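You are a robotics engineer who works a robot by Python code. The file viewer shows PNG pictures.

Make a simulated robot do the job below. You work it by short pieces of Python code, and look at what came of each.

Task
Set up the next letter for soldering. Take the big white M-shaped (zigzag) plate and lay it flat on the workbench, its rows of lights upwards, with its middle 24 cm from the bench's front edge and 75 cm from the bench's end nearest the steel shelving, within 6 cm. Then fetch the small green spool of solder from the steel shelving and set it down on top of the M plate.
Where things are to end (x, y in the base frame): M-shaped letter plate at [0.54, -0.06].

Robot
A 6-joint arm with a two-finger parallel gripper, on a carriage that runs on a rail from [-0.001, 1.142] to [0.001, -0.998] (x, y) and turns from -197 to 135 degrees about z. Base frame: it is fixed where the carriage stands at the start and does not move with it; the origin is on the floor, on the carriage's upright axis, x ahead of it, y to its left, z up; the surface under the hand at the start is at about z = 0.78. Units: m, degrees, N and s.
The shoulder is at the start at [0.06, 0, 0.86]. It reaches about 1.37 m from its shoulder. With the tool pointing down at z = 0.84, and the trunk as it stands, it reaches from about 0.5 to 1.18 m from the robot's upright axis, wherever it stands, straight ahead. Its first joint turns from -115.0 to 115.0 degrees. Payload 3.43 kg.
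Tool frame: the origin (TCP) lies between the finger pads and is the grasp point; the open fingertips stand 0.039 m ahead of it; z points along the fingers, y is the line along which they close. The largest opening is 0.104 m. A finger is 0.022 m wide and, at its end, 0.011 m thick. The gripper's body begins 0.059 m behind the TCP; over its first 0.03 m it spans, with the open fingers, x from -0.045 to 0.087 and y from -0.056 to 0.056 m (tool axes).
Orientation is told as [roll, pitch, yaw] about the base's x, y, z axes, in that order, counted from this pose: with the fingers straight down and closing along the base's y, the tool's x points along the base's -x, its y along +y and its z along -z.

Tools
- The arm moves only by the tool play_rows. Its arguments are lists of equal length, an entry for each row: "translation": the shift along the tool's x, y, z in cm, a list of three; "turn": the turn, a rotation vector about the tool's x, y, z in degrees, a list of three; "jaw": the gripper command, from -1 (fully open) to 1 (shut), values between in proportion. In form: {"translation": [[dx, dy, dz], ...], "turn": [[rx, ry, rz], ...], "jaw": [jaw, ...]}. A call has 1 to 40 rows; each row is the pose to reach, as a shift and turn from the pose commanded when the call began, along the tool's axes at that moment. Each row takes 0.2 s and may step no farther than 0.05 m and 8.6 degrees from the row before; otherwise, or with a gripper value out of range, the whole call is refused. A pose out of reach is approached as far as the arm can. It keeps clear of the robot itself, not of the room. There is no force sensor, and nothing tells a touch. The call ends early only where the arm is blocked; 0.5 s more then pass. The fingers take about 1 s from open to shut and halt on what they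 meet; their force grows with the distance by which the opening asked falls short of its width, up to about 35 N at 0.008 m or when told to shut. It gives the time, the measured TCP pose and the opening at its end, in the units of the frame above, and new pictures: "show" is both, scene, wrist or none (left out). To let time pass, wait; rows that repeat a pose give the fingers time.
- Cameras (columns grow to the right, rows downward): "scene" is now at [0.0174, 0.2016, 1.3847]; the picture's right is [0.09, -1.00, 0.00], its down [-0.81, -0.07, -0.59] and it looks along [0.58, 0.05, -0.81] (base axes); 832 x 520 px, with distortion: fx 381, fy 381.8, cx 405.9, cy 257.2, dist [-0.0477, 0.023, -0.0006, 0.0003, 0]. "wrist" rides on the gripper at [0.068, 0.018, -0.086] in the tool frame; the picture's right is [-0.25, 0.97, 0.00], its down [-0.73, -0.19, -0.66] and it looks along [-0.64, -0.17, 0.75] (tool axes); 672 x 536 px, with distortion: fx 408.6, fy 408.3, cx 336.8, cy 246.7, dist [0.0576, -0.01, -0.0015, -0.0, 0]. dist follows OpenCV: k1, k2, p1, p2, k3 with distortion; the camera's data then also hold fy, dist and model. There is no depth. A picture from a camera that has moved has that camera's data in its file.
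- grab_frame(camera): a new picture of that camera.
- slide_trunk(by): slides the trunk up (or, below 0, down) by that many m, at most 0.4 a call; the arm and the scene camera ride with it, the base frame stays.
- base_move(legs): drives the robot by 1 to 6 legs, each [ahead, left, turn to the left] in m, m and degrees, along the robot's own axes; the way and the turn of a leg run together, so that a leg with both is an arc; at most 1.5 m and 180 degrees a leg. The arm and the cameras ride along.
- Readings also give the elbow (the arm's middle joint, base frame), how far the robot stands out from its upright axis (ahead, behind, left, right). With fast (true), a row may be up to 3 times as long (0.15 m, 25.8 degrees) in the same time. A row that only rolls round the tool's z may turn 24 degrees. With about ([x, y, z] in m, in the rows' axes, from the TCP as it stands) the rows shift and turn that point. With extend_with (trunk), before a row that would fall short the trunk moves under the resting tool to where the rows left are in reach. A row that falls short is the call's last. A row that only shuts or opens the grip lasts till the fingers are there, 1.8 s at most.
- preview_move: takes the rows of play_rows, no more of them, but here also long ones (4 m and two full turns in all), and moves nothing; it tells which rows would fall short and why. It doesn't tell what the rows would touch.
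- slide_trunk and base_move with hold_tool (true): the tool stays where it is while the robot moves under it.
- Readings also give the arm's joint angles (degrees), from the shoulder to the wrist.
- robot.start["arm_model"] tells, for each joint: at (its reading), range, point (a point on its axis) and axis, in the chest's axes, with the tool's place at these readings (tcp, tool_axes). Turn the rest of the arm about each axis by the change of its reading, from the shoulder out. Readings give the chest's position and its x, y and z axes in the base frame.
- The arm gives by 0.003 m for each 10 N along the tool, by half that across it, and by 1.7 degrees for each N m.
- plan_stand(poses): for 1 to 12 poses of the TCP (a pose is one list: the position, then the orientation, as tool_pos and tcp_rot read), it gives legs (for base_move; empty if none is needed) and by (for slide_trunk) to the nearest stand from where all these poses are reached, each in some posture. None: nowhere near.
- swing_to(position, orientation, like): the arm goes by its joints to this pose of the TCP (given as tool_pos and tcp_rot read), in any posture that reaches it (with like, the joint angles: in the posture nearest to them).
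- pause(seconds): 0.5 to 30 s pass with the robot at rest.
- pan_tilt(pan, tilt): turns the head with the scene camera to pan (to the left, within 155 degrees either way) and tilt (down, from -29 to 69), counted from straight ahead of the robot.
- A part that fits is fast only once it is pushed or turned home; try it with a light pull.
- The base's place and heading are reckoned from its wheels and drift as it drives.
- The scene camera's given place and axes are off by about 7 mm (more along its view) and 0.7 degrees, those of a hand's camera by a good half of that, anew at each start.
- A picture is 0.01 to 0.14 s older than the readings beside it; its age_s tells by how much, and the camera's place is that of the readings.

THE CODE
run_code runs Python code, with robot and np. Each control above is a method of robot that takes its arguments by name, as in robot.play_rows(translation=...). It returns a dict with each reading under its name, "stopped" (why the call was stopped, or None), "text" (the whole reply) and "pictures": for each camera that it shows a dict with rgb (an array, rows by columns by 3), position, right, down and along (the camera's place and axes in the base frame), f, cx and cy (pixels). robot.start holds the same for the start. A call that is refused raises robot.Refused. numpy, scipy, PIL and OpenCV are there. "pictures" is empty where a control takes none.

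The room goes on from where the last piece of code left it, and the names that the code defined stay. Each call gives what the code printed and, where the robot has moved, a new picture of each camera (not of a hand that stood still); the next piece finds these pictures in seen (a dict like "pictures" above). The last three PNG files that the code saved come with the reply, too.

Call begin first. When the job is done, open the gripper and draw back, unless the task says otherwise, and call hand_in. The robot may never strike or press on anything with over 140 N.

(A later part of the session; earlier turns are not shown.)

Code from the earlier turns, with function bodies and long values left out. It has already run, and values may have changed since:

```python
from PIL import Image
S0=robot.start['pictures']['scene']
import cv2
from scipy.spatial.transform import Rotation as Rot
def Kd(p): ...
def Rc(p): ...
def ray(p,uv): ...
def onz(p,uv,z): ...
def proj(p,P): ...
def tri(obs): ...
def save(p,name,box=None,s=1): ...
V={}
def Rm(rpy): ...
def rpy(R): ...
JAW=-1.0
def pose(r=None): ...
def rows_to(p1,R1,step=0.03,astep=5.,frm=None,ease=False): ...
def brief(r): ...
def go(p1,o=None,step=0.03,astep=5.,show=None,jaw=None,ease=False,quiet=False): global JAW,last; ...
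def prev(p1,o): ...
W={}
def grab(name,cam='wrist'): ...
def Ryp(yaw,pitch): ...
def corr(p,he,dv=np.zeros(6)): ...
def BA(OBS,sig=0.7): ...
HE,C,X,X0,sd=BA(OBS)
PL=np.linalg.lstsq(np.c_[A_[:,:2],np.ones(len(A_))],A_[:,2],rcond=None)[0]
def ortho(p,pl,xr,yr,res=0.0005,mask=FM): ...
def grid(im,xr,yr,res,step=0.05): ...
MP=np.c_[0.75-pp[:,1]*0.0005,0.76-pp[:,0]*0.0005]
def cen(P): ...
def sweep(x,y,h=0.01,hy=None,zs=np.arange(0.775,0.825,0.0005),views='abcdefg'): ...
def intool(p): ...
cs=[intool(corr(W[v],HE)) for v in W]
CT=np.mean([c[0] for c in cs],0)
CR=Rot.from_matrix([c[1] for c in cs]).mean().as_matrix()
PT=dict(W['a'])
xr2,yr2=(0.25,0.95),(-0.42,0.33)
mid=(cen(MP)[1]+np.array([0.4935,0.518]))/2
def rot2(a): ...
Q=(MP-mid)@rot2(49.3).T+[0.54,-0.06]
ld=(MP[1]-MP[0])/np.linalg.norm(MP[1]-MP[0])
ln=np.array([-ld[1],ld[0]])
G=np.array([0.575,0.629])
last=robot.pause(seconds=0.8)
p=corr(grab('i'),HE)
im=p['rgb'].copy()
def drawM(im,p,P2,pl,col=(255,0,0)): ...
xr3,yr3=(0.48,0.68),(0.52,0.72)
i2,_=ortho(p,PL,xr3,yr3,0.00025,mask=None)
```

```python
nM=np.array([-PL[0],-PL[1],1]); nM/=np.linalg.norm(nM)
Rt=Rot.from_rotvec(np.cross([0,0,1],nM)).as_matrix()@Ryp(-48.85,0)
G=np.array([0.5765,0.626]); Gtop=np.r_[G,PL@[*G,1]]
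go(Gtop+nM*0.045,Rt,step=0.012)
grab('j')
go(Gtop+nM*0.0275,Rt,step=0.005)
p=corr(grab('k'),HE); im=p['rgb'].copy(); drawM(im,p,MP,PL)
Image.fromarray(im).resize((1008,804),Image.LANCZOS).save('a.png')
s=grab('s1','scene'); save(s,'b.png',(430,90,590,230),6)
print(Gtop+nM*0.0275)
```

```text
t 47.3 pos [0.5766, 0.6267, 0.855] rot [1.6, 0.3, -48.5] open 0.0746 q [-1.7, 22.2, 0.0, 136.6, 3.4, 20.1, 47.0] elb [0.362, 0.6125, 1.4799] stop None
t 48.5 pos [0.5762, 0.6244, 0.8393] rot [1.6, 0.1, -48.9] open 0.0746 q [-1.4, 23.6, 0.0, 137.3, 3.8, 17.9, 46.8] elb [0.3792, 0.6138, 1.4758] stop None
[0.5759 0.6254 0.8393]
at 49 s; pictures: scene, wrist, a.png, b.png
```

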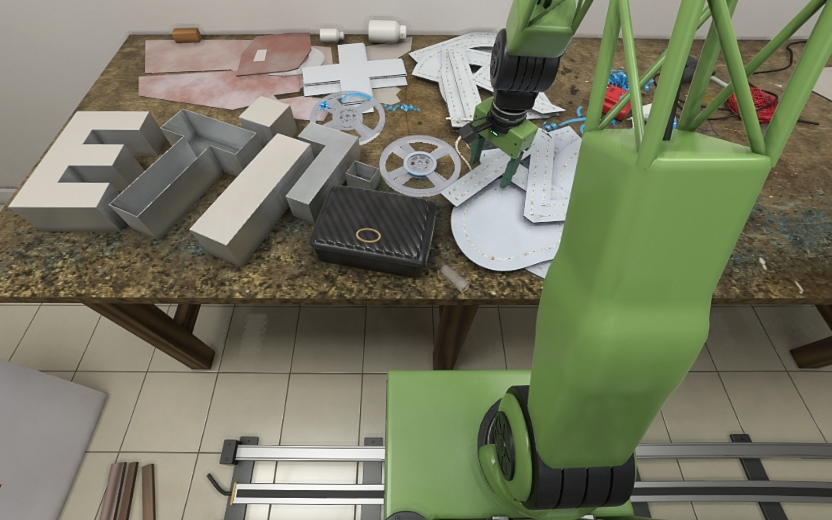

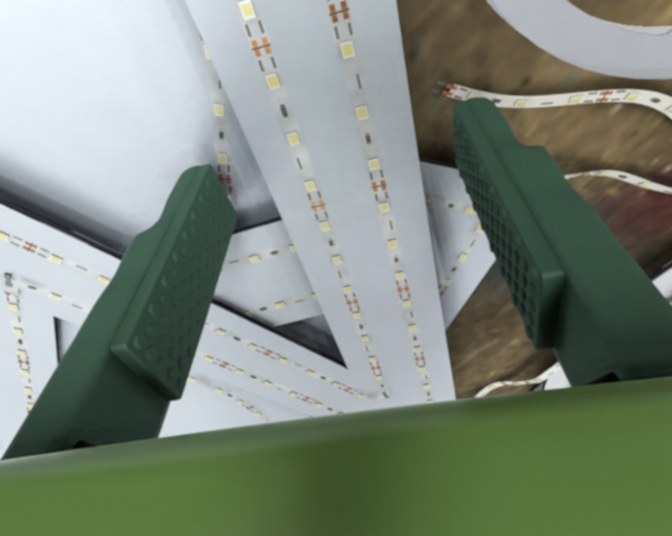

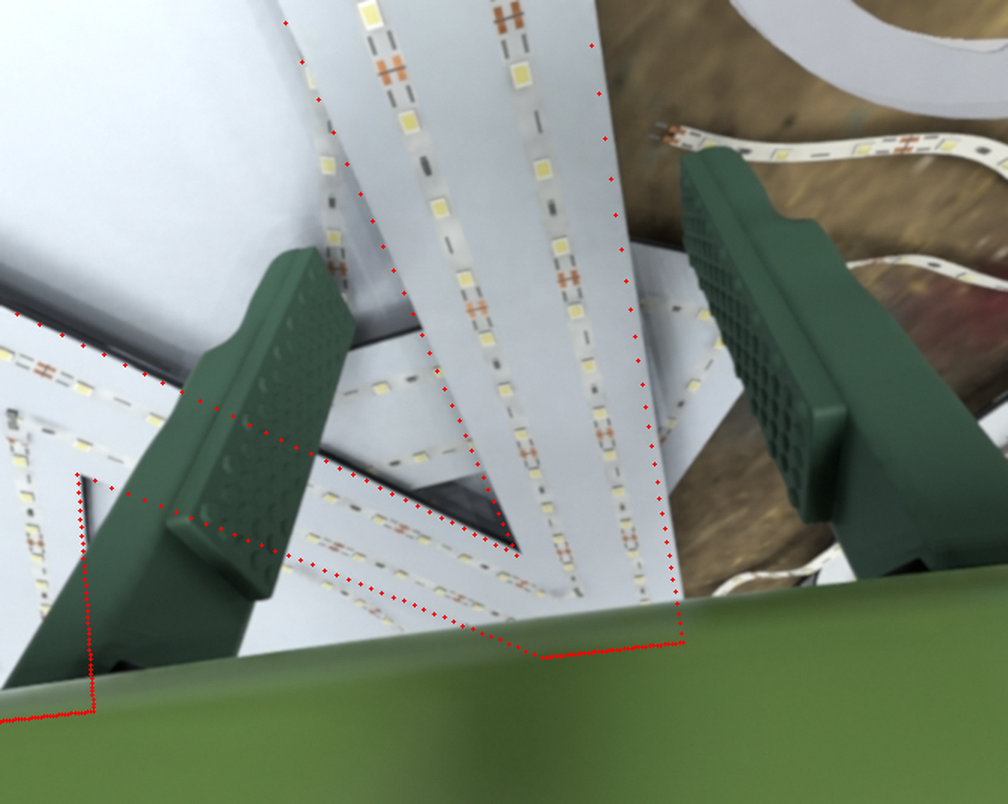

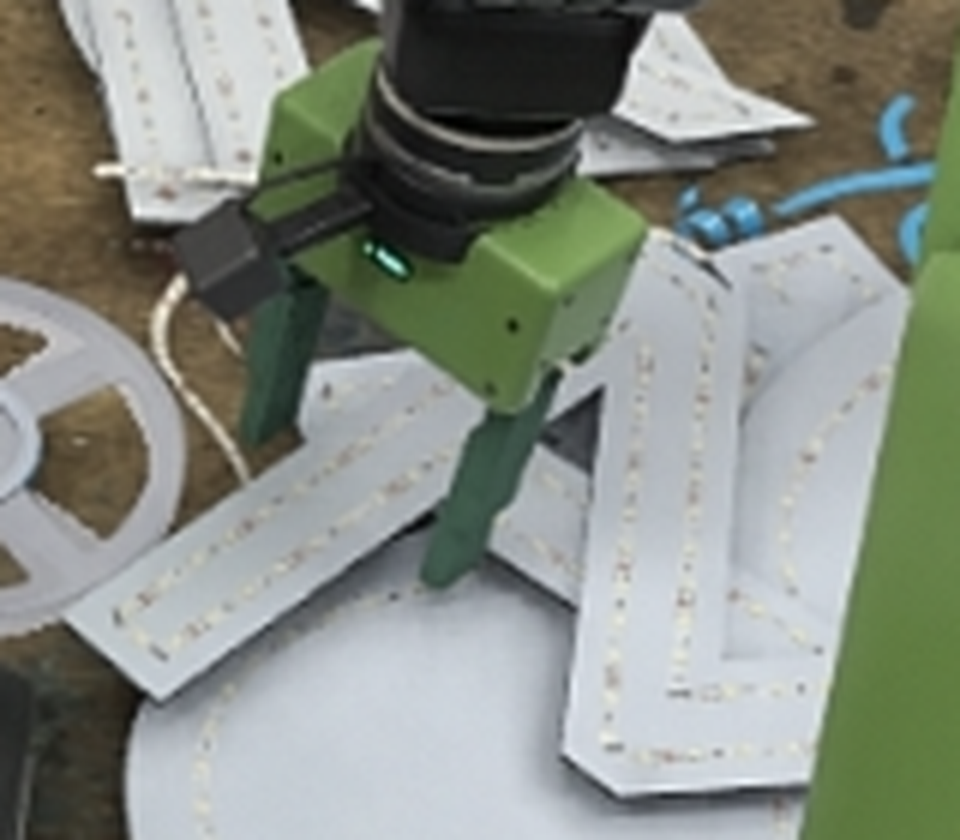

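```python
def jaw_to(vals,show=None):
    global last,JAW
    n=len(vals); kw={'show':show} if show else {}
    last=robot.play_rows(translation=[[0,0,0]]*n,turn=[[0,0,0]]*n,jaw=list(map(float,vals)),**kw); JAW=float(vals[-1]); brief(last)
jaw_to([-0.3,-0.15,0.0,0.1,0.2,0.5,1,1])
p=corr(grab('l'),HE); save(p,'a.png',s=1.5)
```

```text
t 51.3 pos [0.5762, 0.6244, 0.8392] rot [1.6, 0.1, -48.9] open 0.0482 q [-1.4, 23.7, 0.0, 137.3, 3.8, 17.9, 46.8] elb [0.3792, 0.6138, 1.4758] stop None
at 51 s; pictures: scene, wrist, a.png
```

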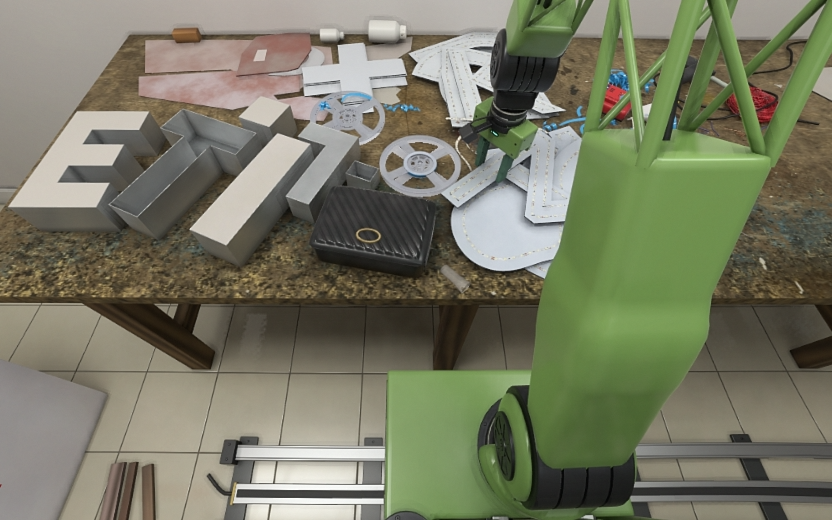

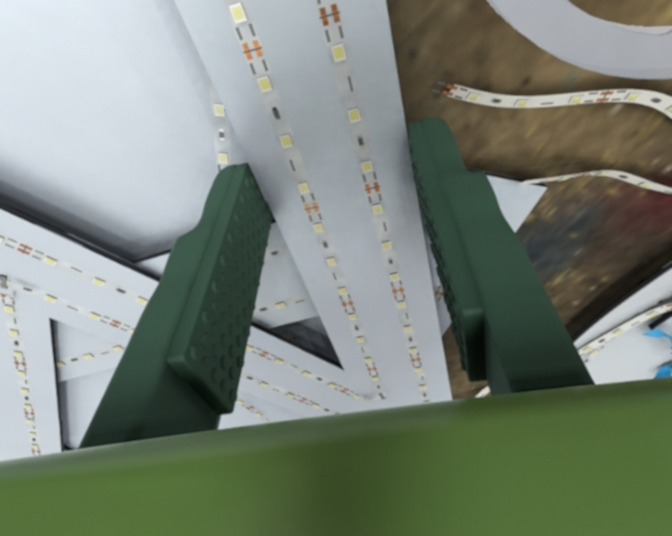

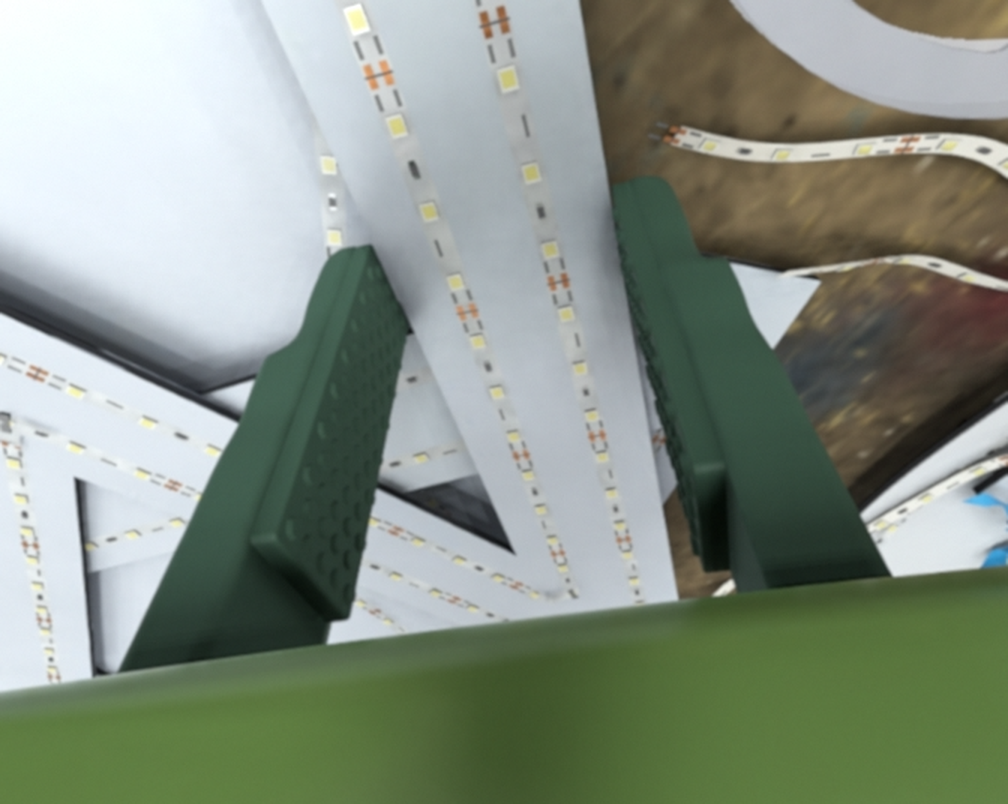

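```python
p0,Rg=pose()
go(p0+[0,0,0.015],Rg,step=0.003)
p=corr(grab('m'),HE); save(p,'a.png',s=1.5)
def track(a,b,pts,win=21):
    ga=cv2.cvtColor(a['rgb'],cv2.COLOR_RGB2GRAY); gb=cv2.cvtColor(b['rgb'],cv2.COLOR_RGB2GRAY)
    def hp(g): 
        g=g.astype(np.float32); return np.clip(128+3*(g-cv2.GaussianBlur(g,(0,0),5)),0,255).astype(np.uint8)
    pts=np.array(pts,np.float32).reshape(-1,1,2)
    q,st,er=cv2.calcOpticalFlowPyrLK(hp(ga),hp(gb),pts,None,winSize=(win,win),maxLevel=2)
    return (q-pts).reshape(-1,2)
TP=[(252,49),(329,14),(311,208),(372,188),(346,303),(397,291),(380,395),(24,249),(20,366),(29,415)]
print(track(W['l'],W['m'],TP,15).round(1).tolist())
```

```text
t 52.9 pos [0.5769, 0.6261, 0.8547] rot [1.8, 0.0, -48.9] open 0.0482 q [-1.6, 22.3, 0.0, 136.7, 3.3, 19.7, 47.5] elb [0.3611, 0.6173, 1.4814] stop None
[[0.0, -0.0], [-0.0, 0.0], [-0.0, -0.0], [-0.0, 0.0], [-0.0, -0.0], [-0.0, -0.0], [-0.0, -0.10000000149011612], [0.0, -0.0], [0.0, -0.10000000149011612], [-0.0, -0.10000000149011612]]
at 53 s; pictures: scene, wrist, a.png
```

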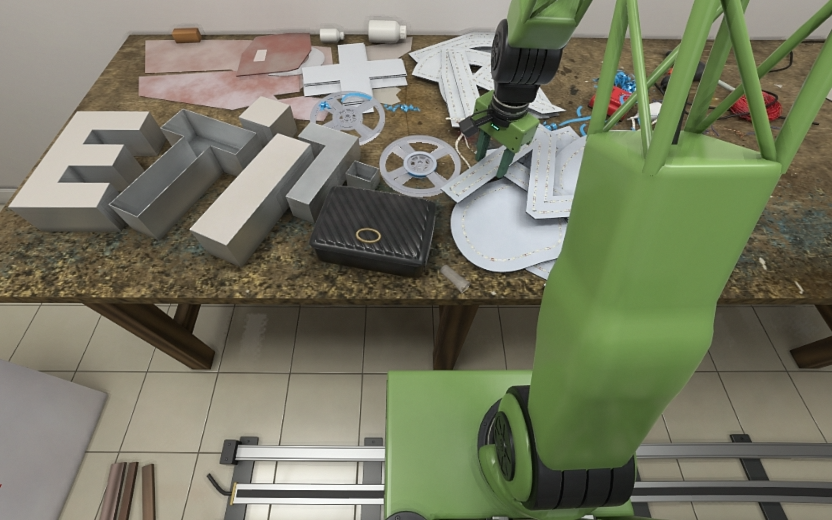

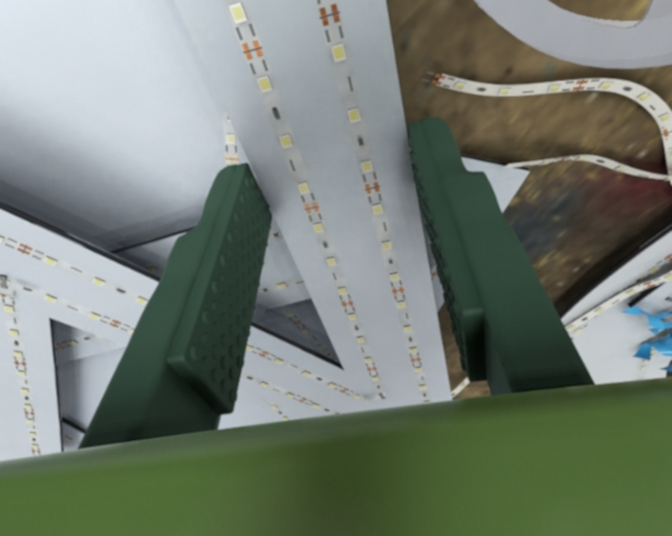

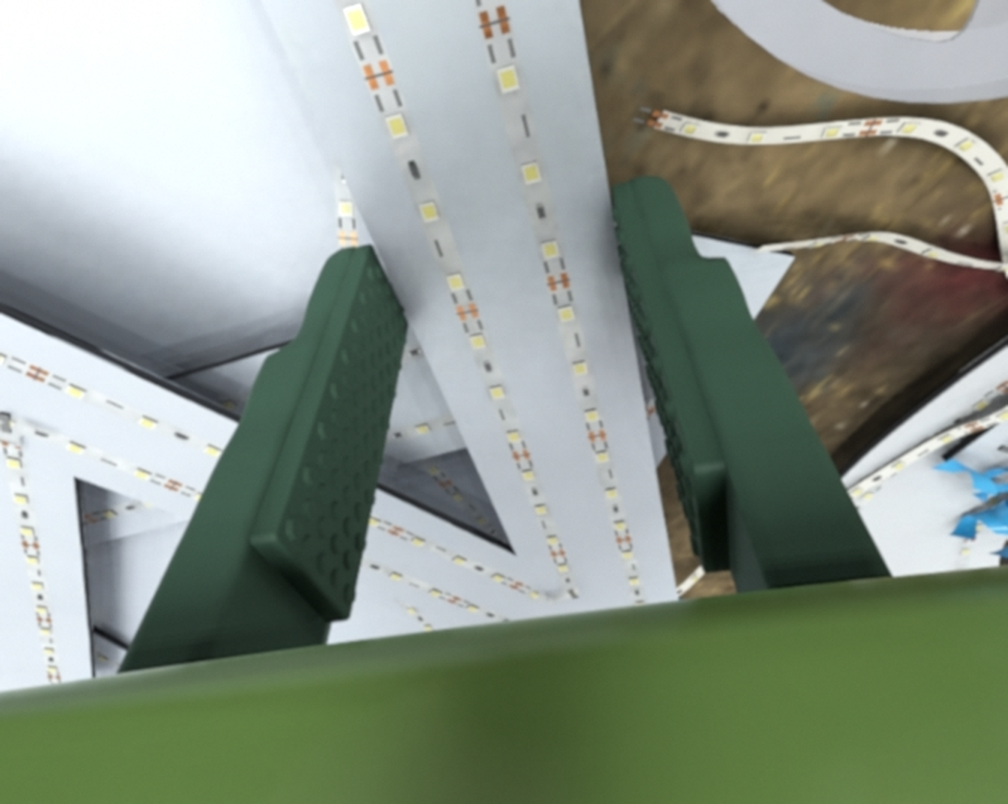

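```python
go([0.585,0.62,0.905],Ryp(-48.85,0),step=0.012,ease=True)
go([0.585,0.62,0.905],Ryp(0.4,0),astep=4,ease=True)
grab('n'); print(track(W['l'],W['n'],TP,15).round(1).tolist())
```

```text
t 54.7 pos [0.5842, 0.619, 0.9029] rot [-0.1, 0.1, -49.0] open 0.0482 q [-1.3, 18.6, 0.0, 132.6, 0.1, 28.9, 50.3] elb [0.3213, 0.6142, 1.4991] stop None
t 59.0 pos [0.5855, 0.6196, 0.9069] rot [-0.1, -0.1, 0.3] open 0.0482 q [-1.4, 18.3, 0.0, 132.5, 0.0, 29.0, 1.1] elb [0.3199, 0.6112, 1.5016] stop None
[[-0.10000000149011612, 0.0], [-0.0, 0.10000000149011612], [-0.10000000149011612, -0.10000000149011612], [-0.20000000298023224, -0.10000000149011612], [-0.10000000149011612, -0.10000000149011612], [-0.10000000149011612, -0.0], [-0.10000000149011612, -0.20000000298023224], [-0.0, -0.20000000298023224], [-0.0, -0.20000000298023224], [-0.0, -0.30000001192092896]]
at 59 s; pictures: scene, wrist
```

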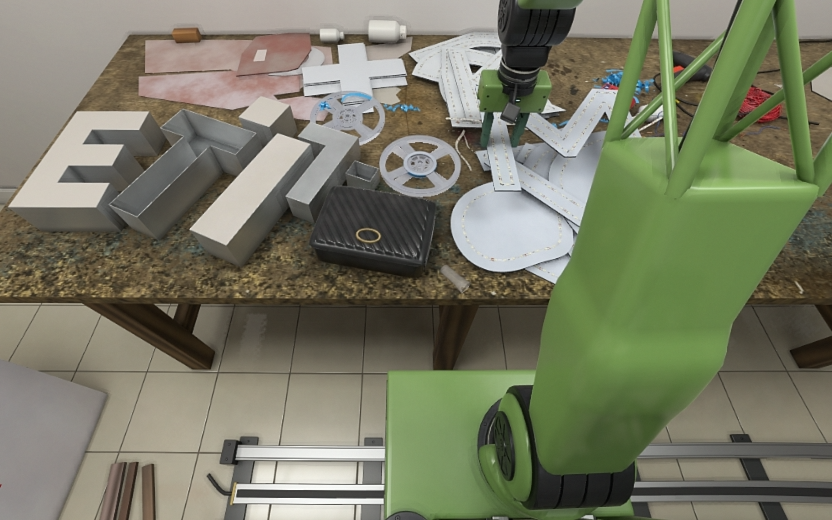

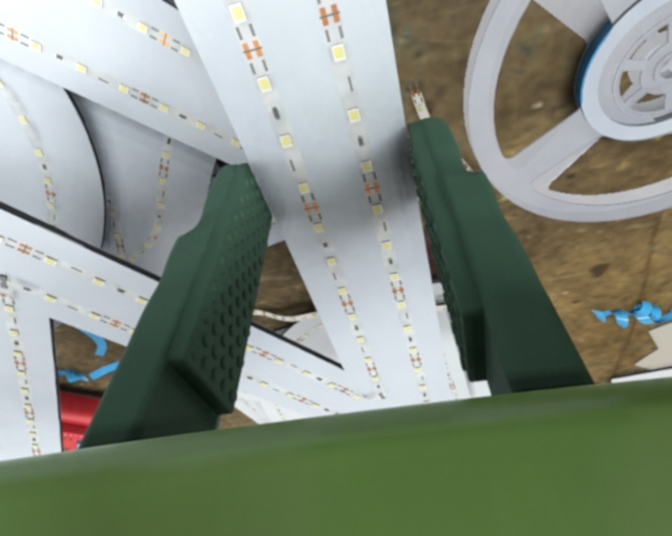

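```python
tg,Rg=W['k']['tool']
M3=np.c_[MP,MP@PL[:2]+PL[2]]
MT=(M3-tg)@Rg
midT=(np.r_[mid,PL@[*mid,1]]-tg)@Rg
Rp=Ryp(0.4,0); print(Rp@midT, (MT@Rp.T)[:,2])
Tp=np.array([0.54,-0.06])-(Rp@midT)[:2]; print(Tp)
go([0.53,0.62,0.915],Rp,step=0.015,ease=True)
last=robot.base_move(legs=[[0,-0.58,0]]); print(last['text'])
grab('o'); print(track(W['l'],W['o'],TP,15).round(1).tolist())
prev([*Tp,0.815],Rp)
```

```text
[ 0.0368 -0.1339 -0.0276] [-0.0275 -0.0274 -0.0275 -0.0276 -0.0277 -0.0277 -0.0279 -0.0278 -0.0277 -0.0277 -0.0277 -0.0275 -0.0276]
[0.5032 0.0739]
t 61.3 pos [0.5294, 0.6198, 0.9148] rot [0.0, -0.1, 0.7] open 0.0482 q [-1.6, 14.4, 0.0, 138.1, -0.2, 27.3, 1.2] elb [0.2768, 0.6134, 1.5162] stop None
clock: 64.8
tool_pos: [0.5302, 0.0473, 0.9148]
tcp_rot: [0.0, -0.1, 0.7]
opening: 0.0482
joint angles: [-1.7, 14.5, 0.0, 138.2, -0.2, 27.2, 1.2]
elbow: [0.2753, 0.0385, 1.5183]
trunk travel left (down, up): [-0.475, 0.515]
robot x, y, heading: [0.0003, 0.0306, 0.1]
stands out: [0.589, 0.247, 1.34, 1.261]
chest position: [-0.0, 0.0326, 0.8599]
chest axes: [[1.0, 0.0018, 0.0], [-0.0018, 1.0, 0.0], [0.0, 0.0, 1.0]]
head pan, tilt: [0.0, 58.1]
[[-0.10000000149011612, 0.10000000149011612], [0.0, 0.10000000149011612], [0.10000000149011612, -0.30000001192092896], [-0.5, -0.0], [-0.10000000149011612, -0.10000000149011612], [-0.10000000149011612, -0.10000000149011612], [-0.20000000298023224, -0.30000001192092896], [0.0, -0.20000000298023224], [0.0, -0.4000000059604645], [0.10000000149011612, -0.4000000059604645]]
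every row is in reach
at 65 s; pictures: scene, wrist
```

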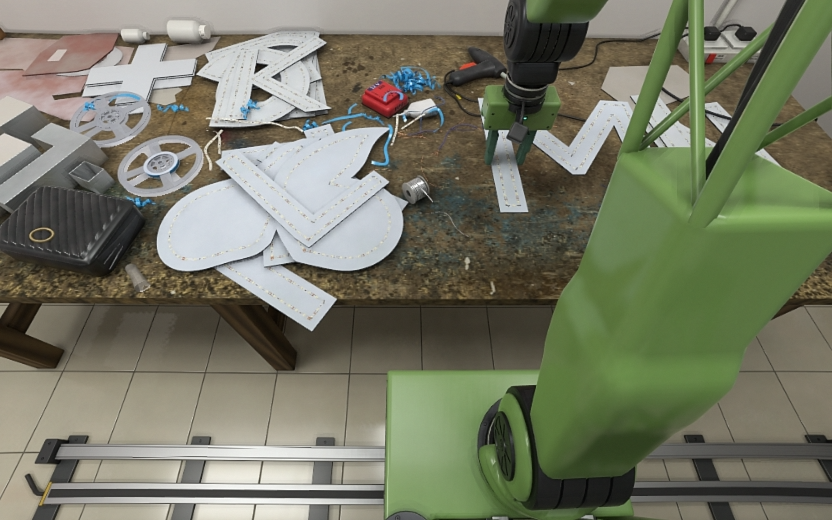

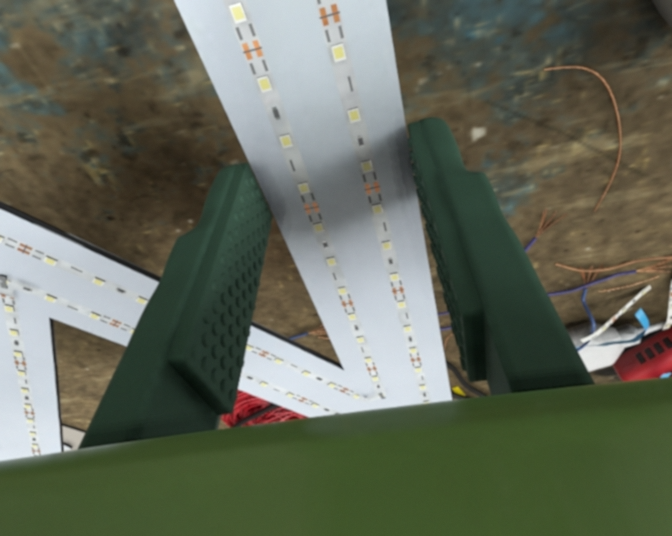

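```python
Tp=np.array([0.505,0.074])
go([*Tp,0.88],Rp,step=0.012); grab('p')
go([*Tp,0.84],Rp,step=0.012); grab('q')
mask=np.zeros((536,672),np.uint8)
cv2.fillPoly(mask,[np.array([(410,0),(672,0),(672,370),(610,370),(500,165),(450,105),(420,105)]),np.array([(0,0),(160,0),(225,150),(160,230),(145,255),(0,190)])],1)
def tablez(va,vb,xr,yr,zs=np.arange(0.77,0.79,0.0005),mask=mask):
    out=[]
    for z in zs:
        a,ma=ortho(corr(W[va],HE),(0,0,z),xr,yr,mask=mask); b,mb=ortho(corr(W[vb],HE),(0,0,z),xr,yr,mask=mask)
        m=cv2.erode((ma&mb).astype(np.uint8),np.ones((15,15)))>0
        f=lambda g:(cv2.GaussianBlur(g.mean(2),(0,0),2)-cv2.GaussianBlur(g.mean(2),(0,0),6))[m]
        out.append((np.corrcoef(f(a),f(b))[0,1],z,m.sum()))
    return np.round(max(out),4)
for a,b in ('op','oq','pq'):
    print(a,b,tablez(a,b,(0.45,0.68),(0.1,0.22)),tablez(a,b,(0.45,0.62),(-0.1,0.05)))
```

```text
t 66.8 pos [0.5057, 0.0744, 0.8787] rot [0.0, -0.1, 0.7] open 0.0482 q [-5.4, 16.6, 0.0, 142.8, -0.4, 20.4, 5.1] elb [0.3017, 0.0553, 1.5103] stop None
t 68.0 pos [0.5053, 0.0736, 0.8418] rot [-0.1, 0.0, 0.2] open 0.0482 q [-5.3, 20.6, 0.0, 144.8, -0.9, 14.5, 6.0] elb [0.3429, 0.0592, 1.4886] stop None
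o p [    0.9224     0.783  23783.    ] [    0.8552     0.78   16253.    ]
o q [    0.9088     0.784  21743.    ] [   0.8076    0.782  3655.    ]
p q [    0.9213     0.7855 29206.    ] [    0.8207     0.785  14829.    ]
at 68 s; pictures: scene, wrist
```

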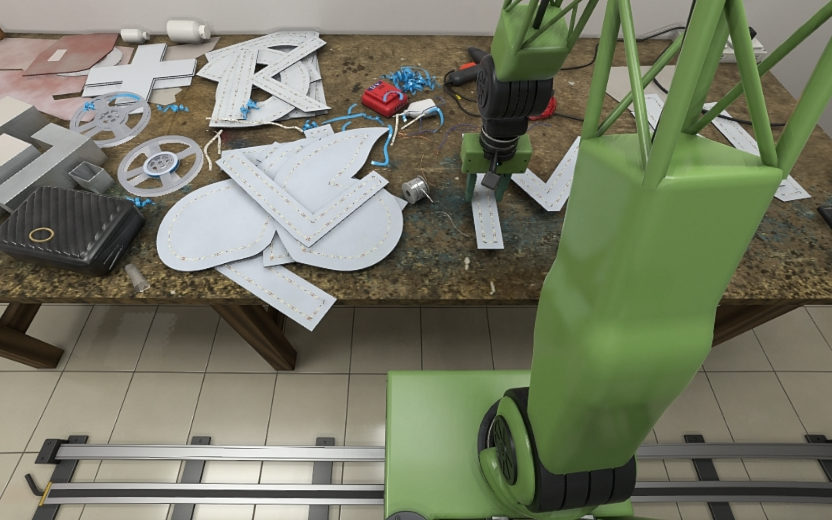

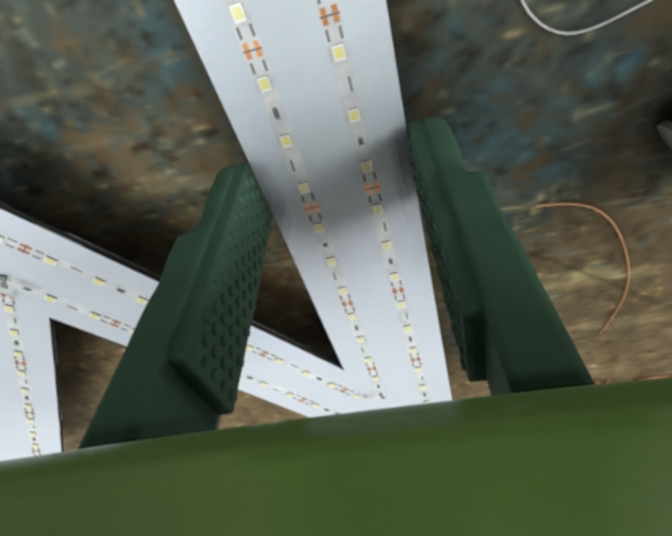

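```python
def rel(d,rv=(0,0,0),n=3,show=None):
    # base-frame shift and turn from the commanded pose
    global last
    R=pose()[1]; d=R.T@np.array(d,float)*100; rv=R.T@np.array(rv,float)
    kw={'show':show} if show else {}
    last=robot.play_rows(translation=[(d*(i+1)/n).tolist() for i in range(n)],turn=[(rv*(i+1)/n).tolist() for i in range(n)],jaw=[JAW]*n,**kw); brief(last)
    if last['stopped']: print(last['text'])
BP=[(552,28),(590,207),(80,40),(60,100),(480,60),(560,130)]
rel([0,0,-0.016],[0.9,0,0],n=5); a=grab('r0'); print(track(W['q'],a,TP,15).round(1).tolist())
for i in range(3):
    rel([0,0,-0.002],n=2); b=grab('r%d'%(i+1)); print(track(W['q'],b,TP,15).round(1).tolist()); print('  bench',track(a,b,BP,31).round(1).tolist()); a=b
```

```text
t 69.5 pos [0.5045, 0.0743, 0.8254] rot [0.5, 0.2, 0.2] open 0.0482 q [-5.0, 22.5, 0.0, 145.5, 2.5, 12.2, 2.4] elb [0.3675, 0.0566, 1.4811] stop None
[[0.0, 0.0], [-0.0, 0.0], [-0.0, 0.0], [0.0, -0.0], [-0.0, -0.0], [0.0, -0.0], [0.0, -0.0], [-0.0, -0.0], [-0.0, -0.0], [0.0, -0.0]]
t 70.4 pos [0.5055, 0.0744, 0.8229] rot [0.5, 0.3, 0.2] open 0.0482 q [-5.0, 22.8, 0.0, 145.7, 2.6, 11.7, 2.3] elb [0.3706, 0.0602, 1.4781] stop None
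[[-0.0, 0.0], [-0.0, 0.0], [-0.0, 0.0], [-0.0, -0.0], [-0.0, -0.0], [0.0, 0.0], [0.0, -0.0], [-0.0, -0.0], [0.0, -0.10000000149011612], [0.0, -0.10000000149011612]]
  bench [[2.0999999046325684, 5.599999904632568], [2.0, 6.300000190734863], [-5.599999904632568, 5.400000095367432], [-5.5, 5.900000095367432], [0.8999999761581421, 5.800000190734863], [1.899999976158142, 6.5]]
t 71.1 pos [0.5056, 0.0755, 0.8221] rot [0.5, 0.3, 0.2] open 0.0482 q [-5.1, 22.9, 0.0, 145.8, 2.6, 11.5, 2.4] elb [0.371, 0.0601, 1.4765] stop None
[[-0.0, 0.0], [-0.0, 0.0], [-0.10000000149011612, -0.0], [0.0, -0.0], [-0.0, -0.0], [-0.0, -0.0], [0.0, -0.10000000149011612], [-0.0, -0.10000000149011612], [0.0, -0.10000000149011612], [0.0, -0.10000000149011612]]
  bench [[-1.399999976158142, 2.4000000953674316], [-0.5, 2.700000047683716], [-4.5, 2.5999999046325684], [-4.099999904632568, 2.5999999046325684], [-1.600000023841858, 2.5], [-1.0, 2.5]]
t 71.8 pos [0.5057, 0.0753, 0.8183] rot [0.5, 0.3, 0.2] open 0.0482 q [-5.1, 23.3, 0.0, 145.9, 2.7, 11.1, 2.3] elb [0.3708, 0.0612, 1.4721] stop None
[[-0.0, -0.0], [-0.0, 0.0], [-0.10000000149011612, 0.0], [0.0, -0.10000000149011612], [-0.0, -0.0], [-0.0, -0.0], [0.0, -0.10000000149011612], [-0.0, -0.10000000149011612], [0.0, -0.10000000149011612], [0.0, -0.10000000149011612]]
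  bench [[5.099999904632568, 1.0], [4.400000095367432, 3.700000047683716], [-5.699999809265137, 1.0], [-5.599999904632568, 2.200000047683716], [3.0999999046325684, 1.7000000476837158], [4.900000095367432, 2.5999999046325684]]
at 72 s; pictures: scene, wrist
```

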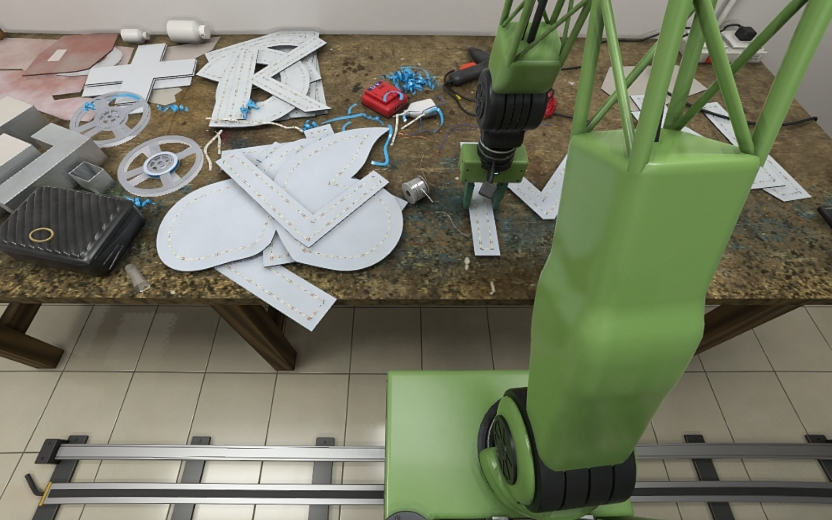

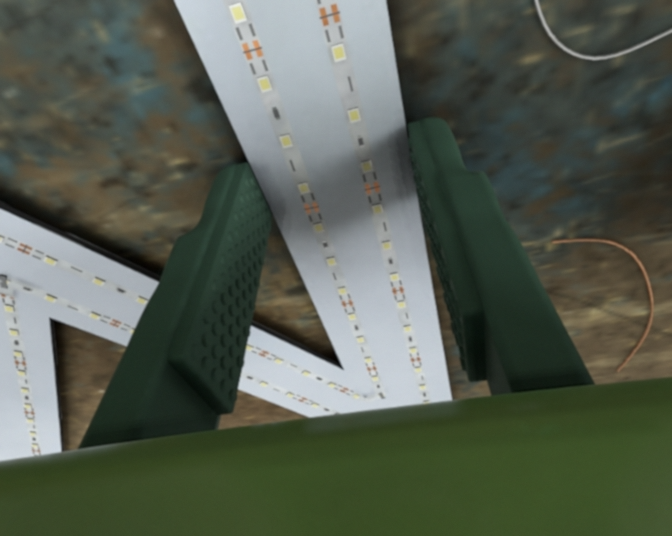

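```python
for i in range(2):
    rel([0,0,-0.0015],n=2); b=grab('r%d'%(i+4)); print(track(W['q'],b,TP,15).astype(float).round(1).tolist()); d=track(a,b,BP,31); print('  bench',d.astype(float).round(1).tolist(),'scale',d[0,0]-d[2,0]); a=b
    if d[0,0]-d[2,0]<2: break
```

```text
t 72.7 pos [0.5054, 0.0753, 0.8179] rot [0.5, 0.2, 0.2] open 0.0482 q [-5.1, 23.3, 0.0, 145.9, 2.8, 11.0, 2.3] elb [0.3747, 0.0613, 1.4729] stop None
[[0.0, 0.0], [0.0, -0.0], [-0.1, 0.0], [0.1, -0.1], [-0.0, -0.0], [-0.0, -0.0], [-0.0, -0.1], [0.0, -0.1], [0.0, -0.2], [0.1, -0.1]]
  bench [[1.3, 0.9], [1.0, 1.0], [0.2, 1.3], [-0.1, 1.4], [1.1, 1.0], [1.0, 1.1]] scale 1.1024017
at 73 s; pictures: scene, wrist
```

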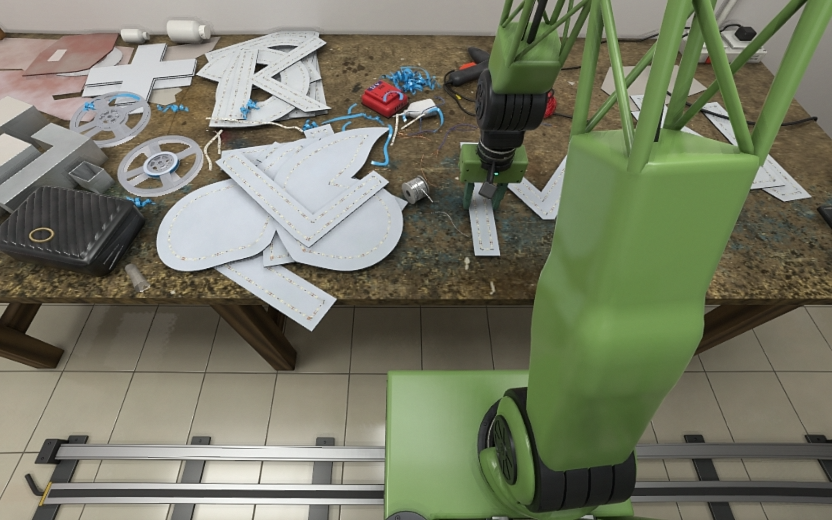

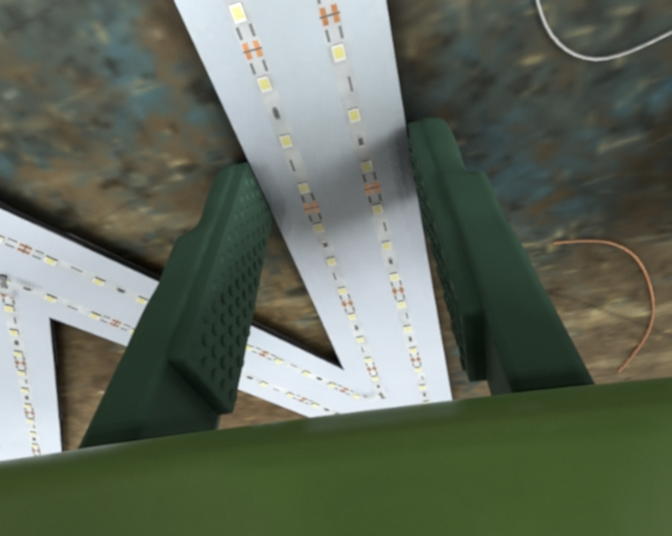

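```python
jaw_to([0.25,0.18,0.12,0.08,0.04,0.0,-0.1,-0.25,-0.35,-0.35])
b=grab('rel'); print(track(W['q'],b,TP,15).astype(float).round(1).tolist()); save(b,'a.png')
rel([0,0,0.06],n=6)
go([0.54,-0.03,1.08],[0,35,0],jaw=-1)
p=corr(grab('t'),HE)
xr4,yr4=(0.25,0.8),(-0.33,0.22)
i2,_=ortho(p,(0,0,0.785),xr4,yr4,0.0006); Image.fromarray(grid(i2,xr4,yr4,0.0006)).save('b.png')
```

```text
t 75.2 pos [0.5054, 0.0748, 0.8179] rot [0.6, -0.1, -0.1] open 0.0701 q [-5.0, 23.3, 0.0, 146.0, 3.3, 10.6, 1.9] elb [0.3747, 0.0613, 1.4729] stop None
[[3.3, -6.6], [0.3, -6.5], [1.7, -9.4], [0.2, -10.0], [1.5, -9.8], [0.2, -10.5], [5.7, 1.1], [8.9, -6.5], [7.4, -5.5], [-3.4, 34.5]]
t 76.8 pos [0.5063, 0.0744, 0.8775] rot [0.6, -0.1, -0.1] open 0.0701 q [-4.9, 16.7, 0.0, 142.9, 1.7, 20.3, 3.4] elb [0.3002, 0.0528, 1.5076] stop None
t 79.0 pos [0.5399, -0.032, 1.0814] rot [0.4, 35.3, 0.4] open 0.1036 q [6.3, 15.0, 0.0, 114.7, -3.3, 85.4, -5.0] elb [0.2816, 0.0053, 1.513] stop None
at 79 s; pictures: scene, wrist, a.png, b.png
```

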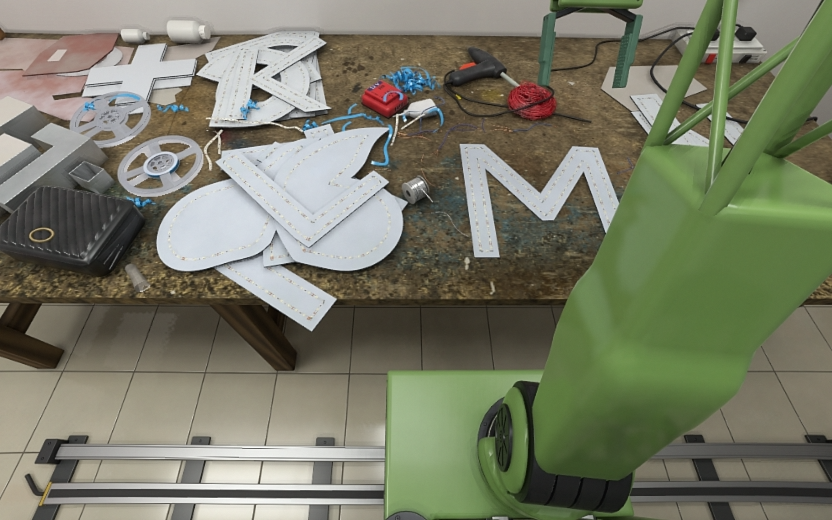

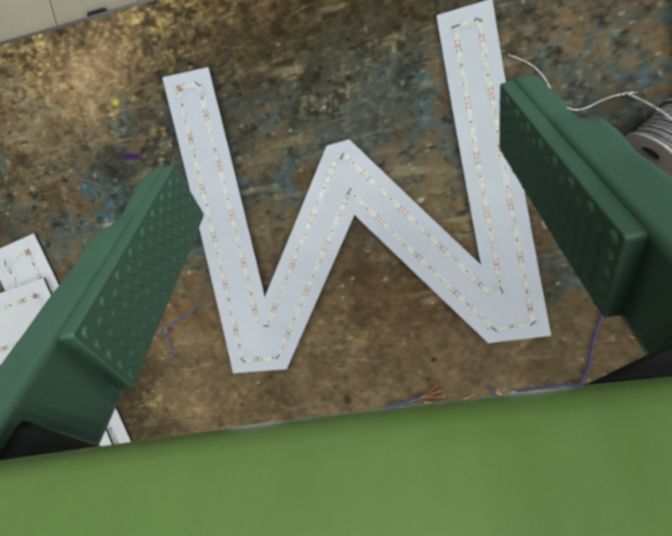

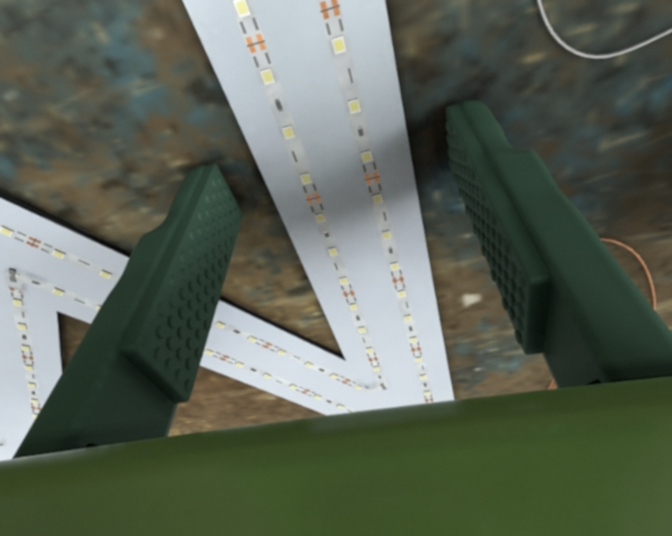

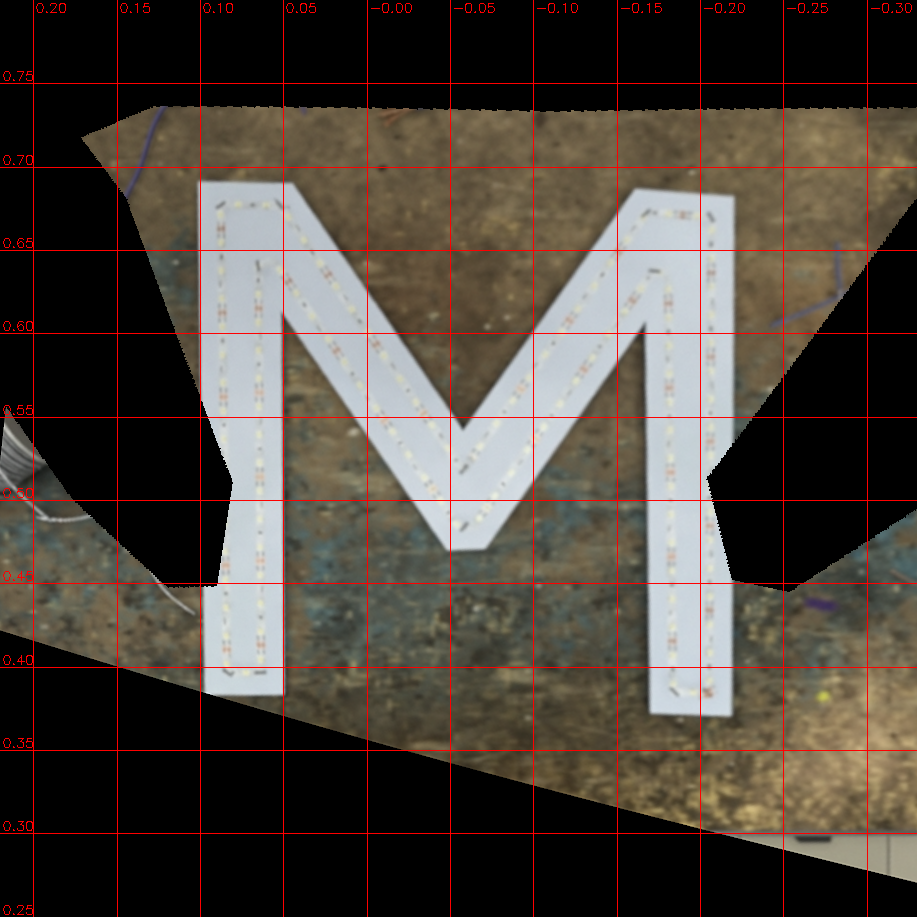

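```python
go([0.6,0.03,1.16],[0,0,0])
last=robot.pan_tilt(pan=-60,tilt=28); V['R1']=last['pictures']['scene']
last=robot.base_move(legs=[[0,-0.5,0]]); V['R2']=last['pictures']['scene']; save(V['R2'],'a.png'); print(last['text'])
for yy in (-1.8,-1.9,-2.0):
    r_=ray(V['R'],[(420.3,135)])[0]; o=V['R']['position']; print(o+r_*(yy-o[1])/r_[1])
```

```text
t 81.2 pos [0.6001, 0.031, 1.1591] rot [-0.1, -0.1, 0.2] open 0.1036 q [0.2, 5.3, 0.0, 112.0, -0.2, 62.7, -0.3] elb [0.1716, 0.0336, 1.543] stop None
clock: 85.8
tool_pos: [0.5994, -0.4699, 1.1583]
tcp_rot: [0.0, 0.0, 0.1]
opening: 0.1036
joint angles: [0.2, 5.3, 0.0, 112.0, -0.1, 62.7, -0.3]
elbow: [0.1689, -0.4676, 1.543]
trunk travel left (down, up): [-0.475, 0.515]
robot x, y, heading: [-0.0007, -0.4671, -0.1]
stands out: [0.654, 0.315, 1.839, 0.761]
chest position: [0.0004, -0.4682, 0.8599]
chest axes: [[1.0, 0.0011, 0.0], [-0.0011, 1.0, 0.0003], [0.0, -0.0003, 1.0]]
head pan, tilt: [-60.1, 28.0]
[ 0.589  -1.8     0.9925]
[ 0.6213 -1.9     0.9699]
[ 0.6537 -2.      0.9473]
at 86 s; pictures: scene, wrist, a.png
```

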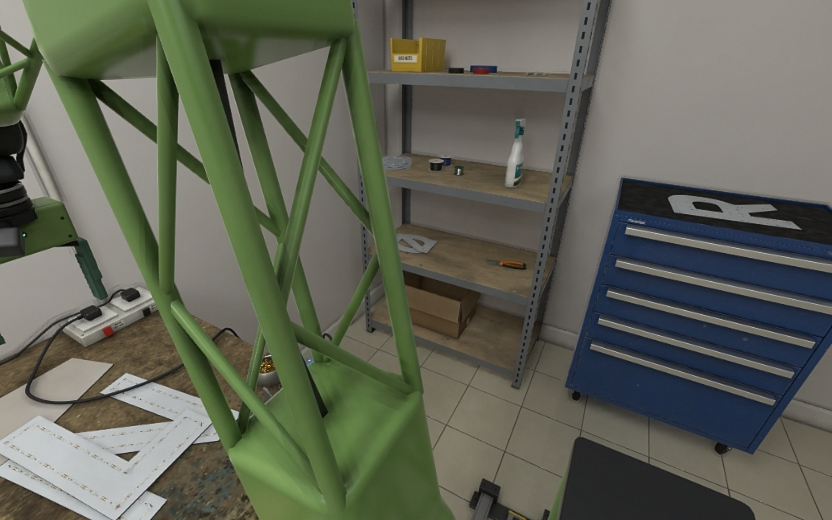

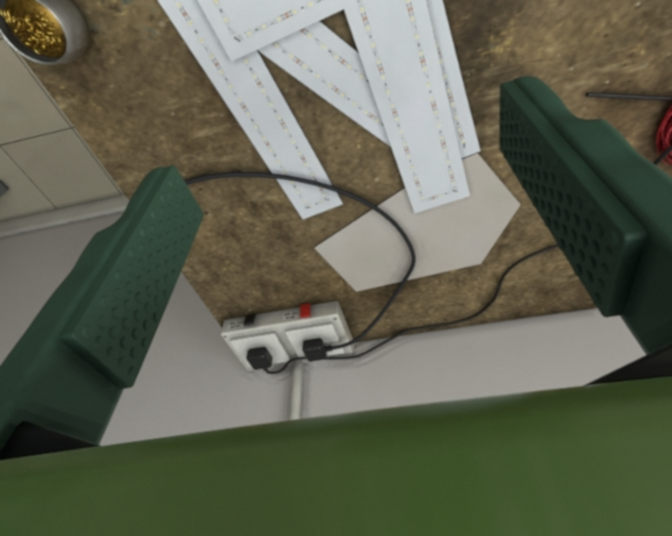

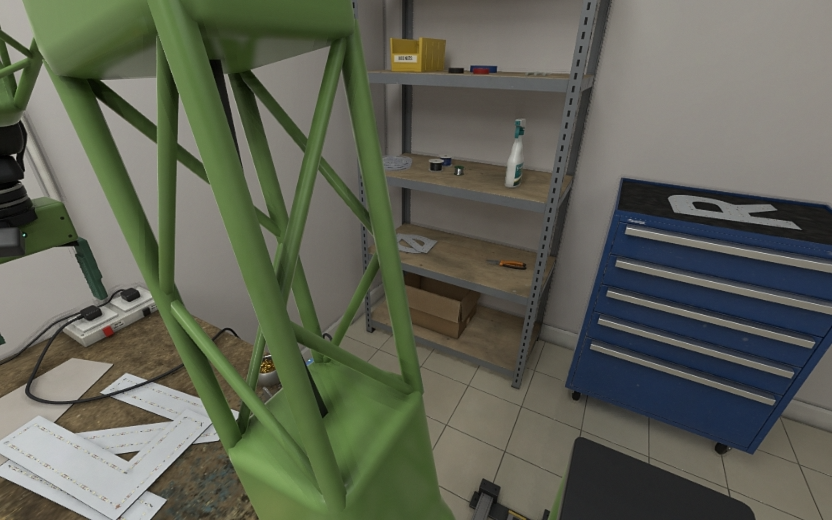

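```python
last=robot.base_move(legs=[[0,-0.51,0]]); V['R3']=last['pictures']['scene']; save(V['R3'],'a.png'); print(last['text'])
print(robot.plan_stand(poses=[[0.62,-1.89,0.98,0,-60,-55],[0.55,-1.75,1.05,0,-60,-55]])['text'])
last=robot.pan_tilt(pan=10,tilt=65)
```

```text
clock: 89.0
tool_pos: [0.6005, -0.9821, 1.1593]
tcp_rot: [0.0, 0.0, 0.1]
opening: 0.1036
joint angles: [0.2, 5.3, 0.0, 112.0, -0.1, 62.7, -0.3]
elbow: [0.1672, -0.9801, 1.5429]
trunk travel left (down, up): [-0.475, 0.515]
robot x, y, heading: [0.0018, -0.9819, 0.6]
stands out: [0.654, 0.315, 2.353, 0.247]
chest position: [0.0007, -0.9806, 0.86]
chest axes: [[1.0, 0.0011, 0.0], [-0.0011, 1.0, 0.0], [0.0, 0.0, 1.0]]
head pan, tilt: [-60.1, 28.0]
legs: [[0.0, 0.0, 15.0]]
by: 0.1
at 91 s; pictures: scene, wrist, a.png
```

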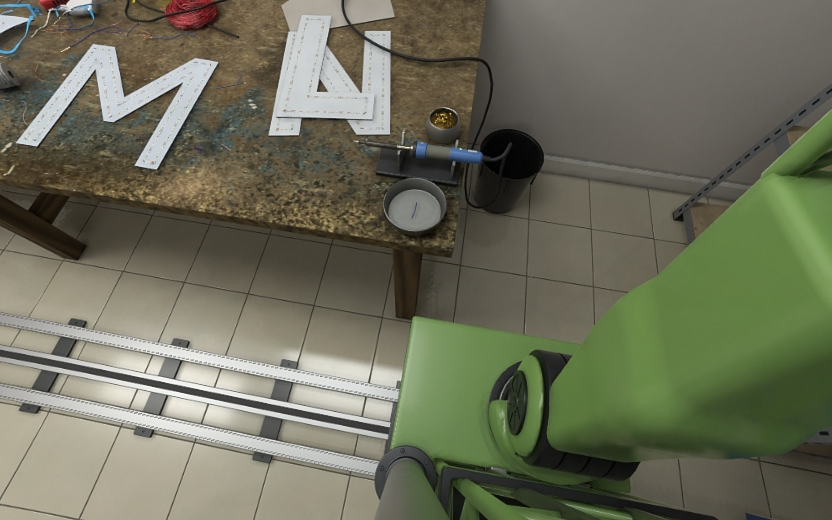

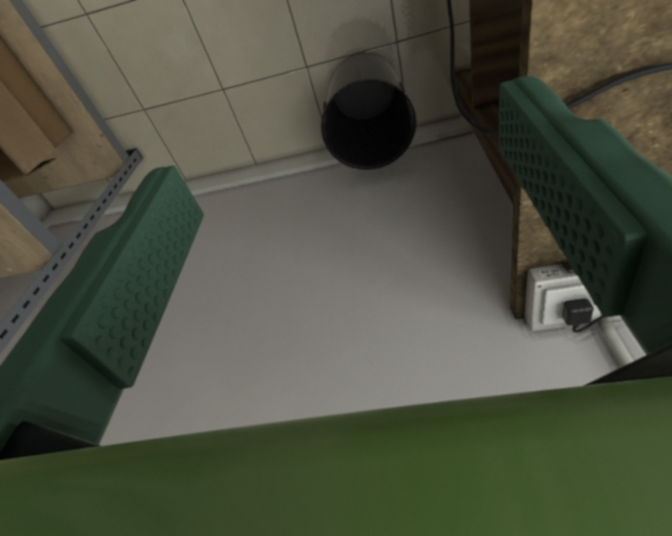

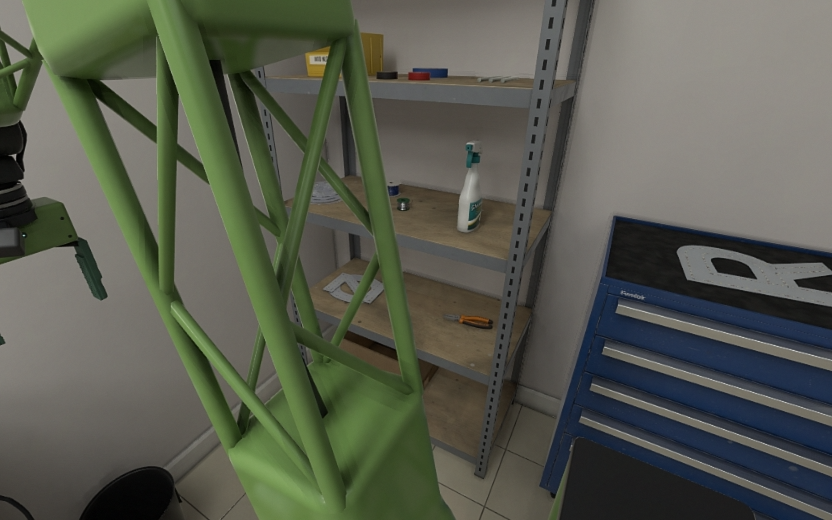

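```python
print('bench corner',onz(last['pictures']['scene'],[(453,250)],0.78))
print(tri([(V['R'],(420.3,134)),(V['R2'],(459,171)),(V['R3'],(403,204))]))
last=robot.pan_tilt(pan=-10,tilt=25)
last=robot.base_move(legs=[[0,0,-54]]); V['R4']=last['pictures']['scene']; print(last['text'])
```

```text
bench corner [[ 0.3036 -0.8046  0.78  ]]
(array([ 0.6491, -1.9917,  0.9519]), [array([0.3, 0.6]), array([-0.2, -0.5]), array([-0.2, -0.2])])
clock: 94.9
tool_pos: [0.3529, -1.4662, 1.158]
tcp_rot: [0.1, 0.0, -53.6]
opening: 0.1036
joint angles: [0.2, 5.3, 0.0, 112.0, 0.0, 62.7, -0.4]
elbow: [0.1022, -1.1187, 1.545]
trunk travel left (down, up): [-0.475, 0.515]
robot x, y, heading: [0.003, -0.9806, -53.5]
stands out: [0.654, 1.978, 1.499, 0.254]
chest position: [0.0007, -0.9811, 0.86]
chest axes: [[0.5915, -0.8063, 0.0], [0.8063, 0.5915, 0.0002], [-0.0001, -0.0001, 1.0]]
head pan, tilt: [-10.0, 25.1]
at 95 s; pictures: scene, wrist
```

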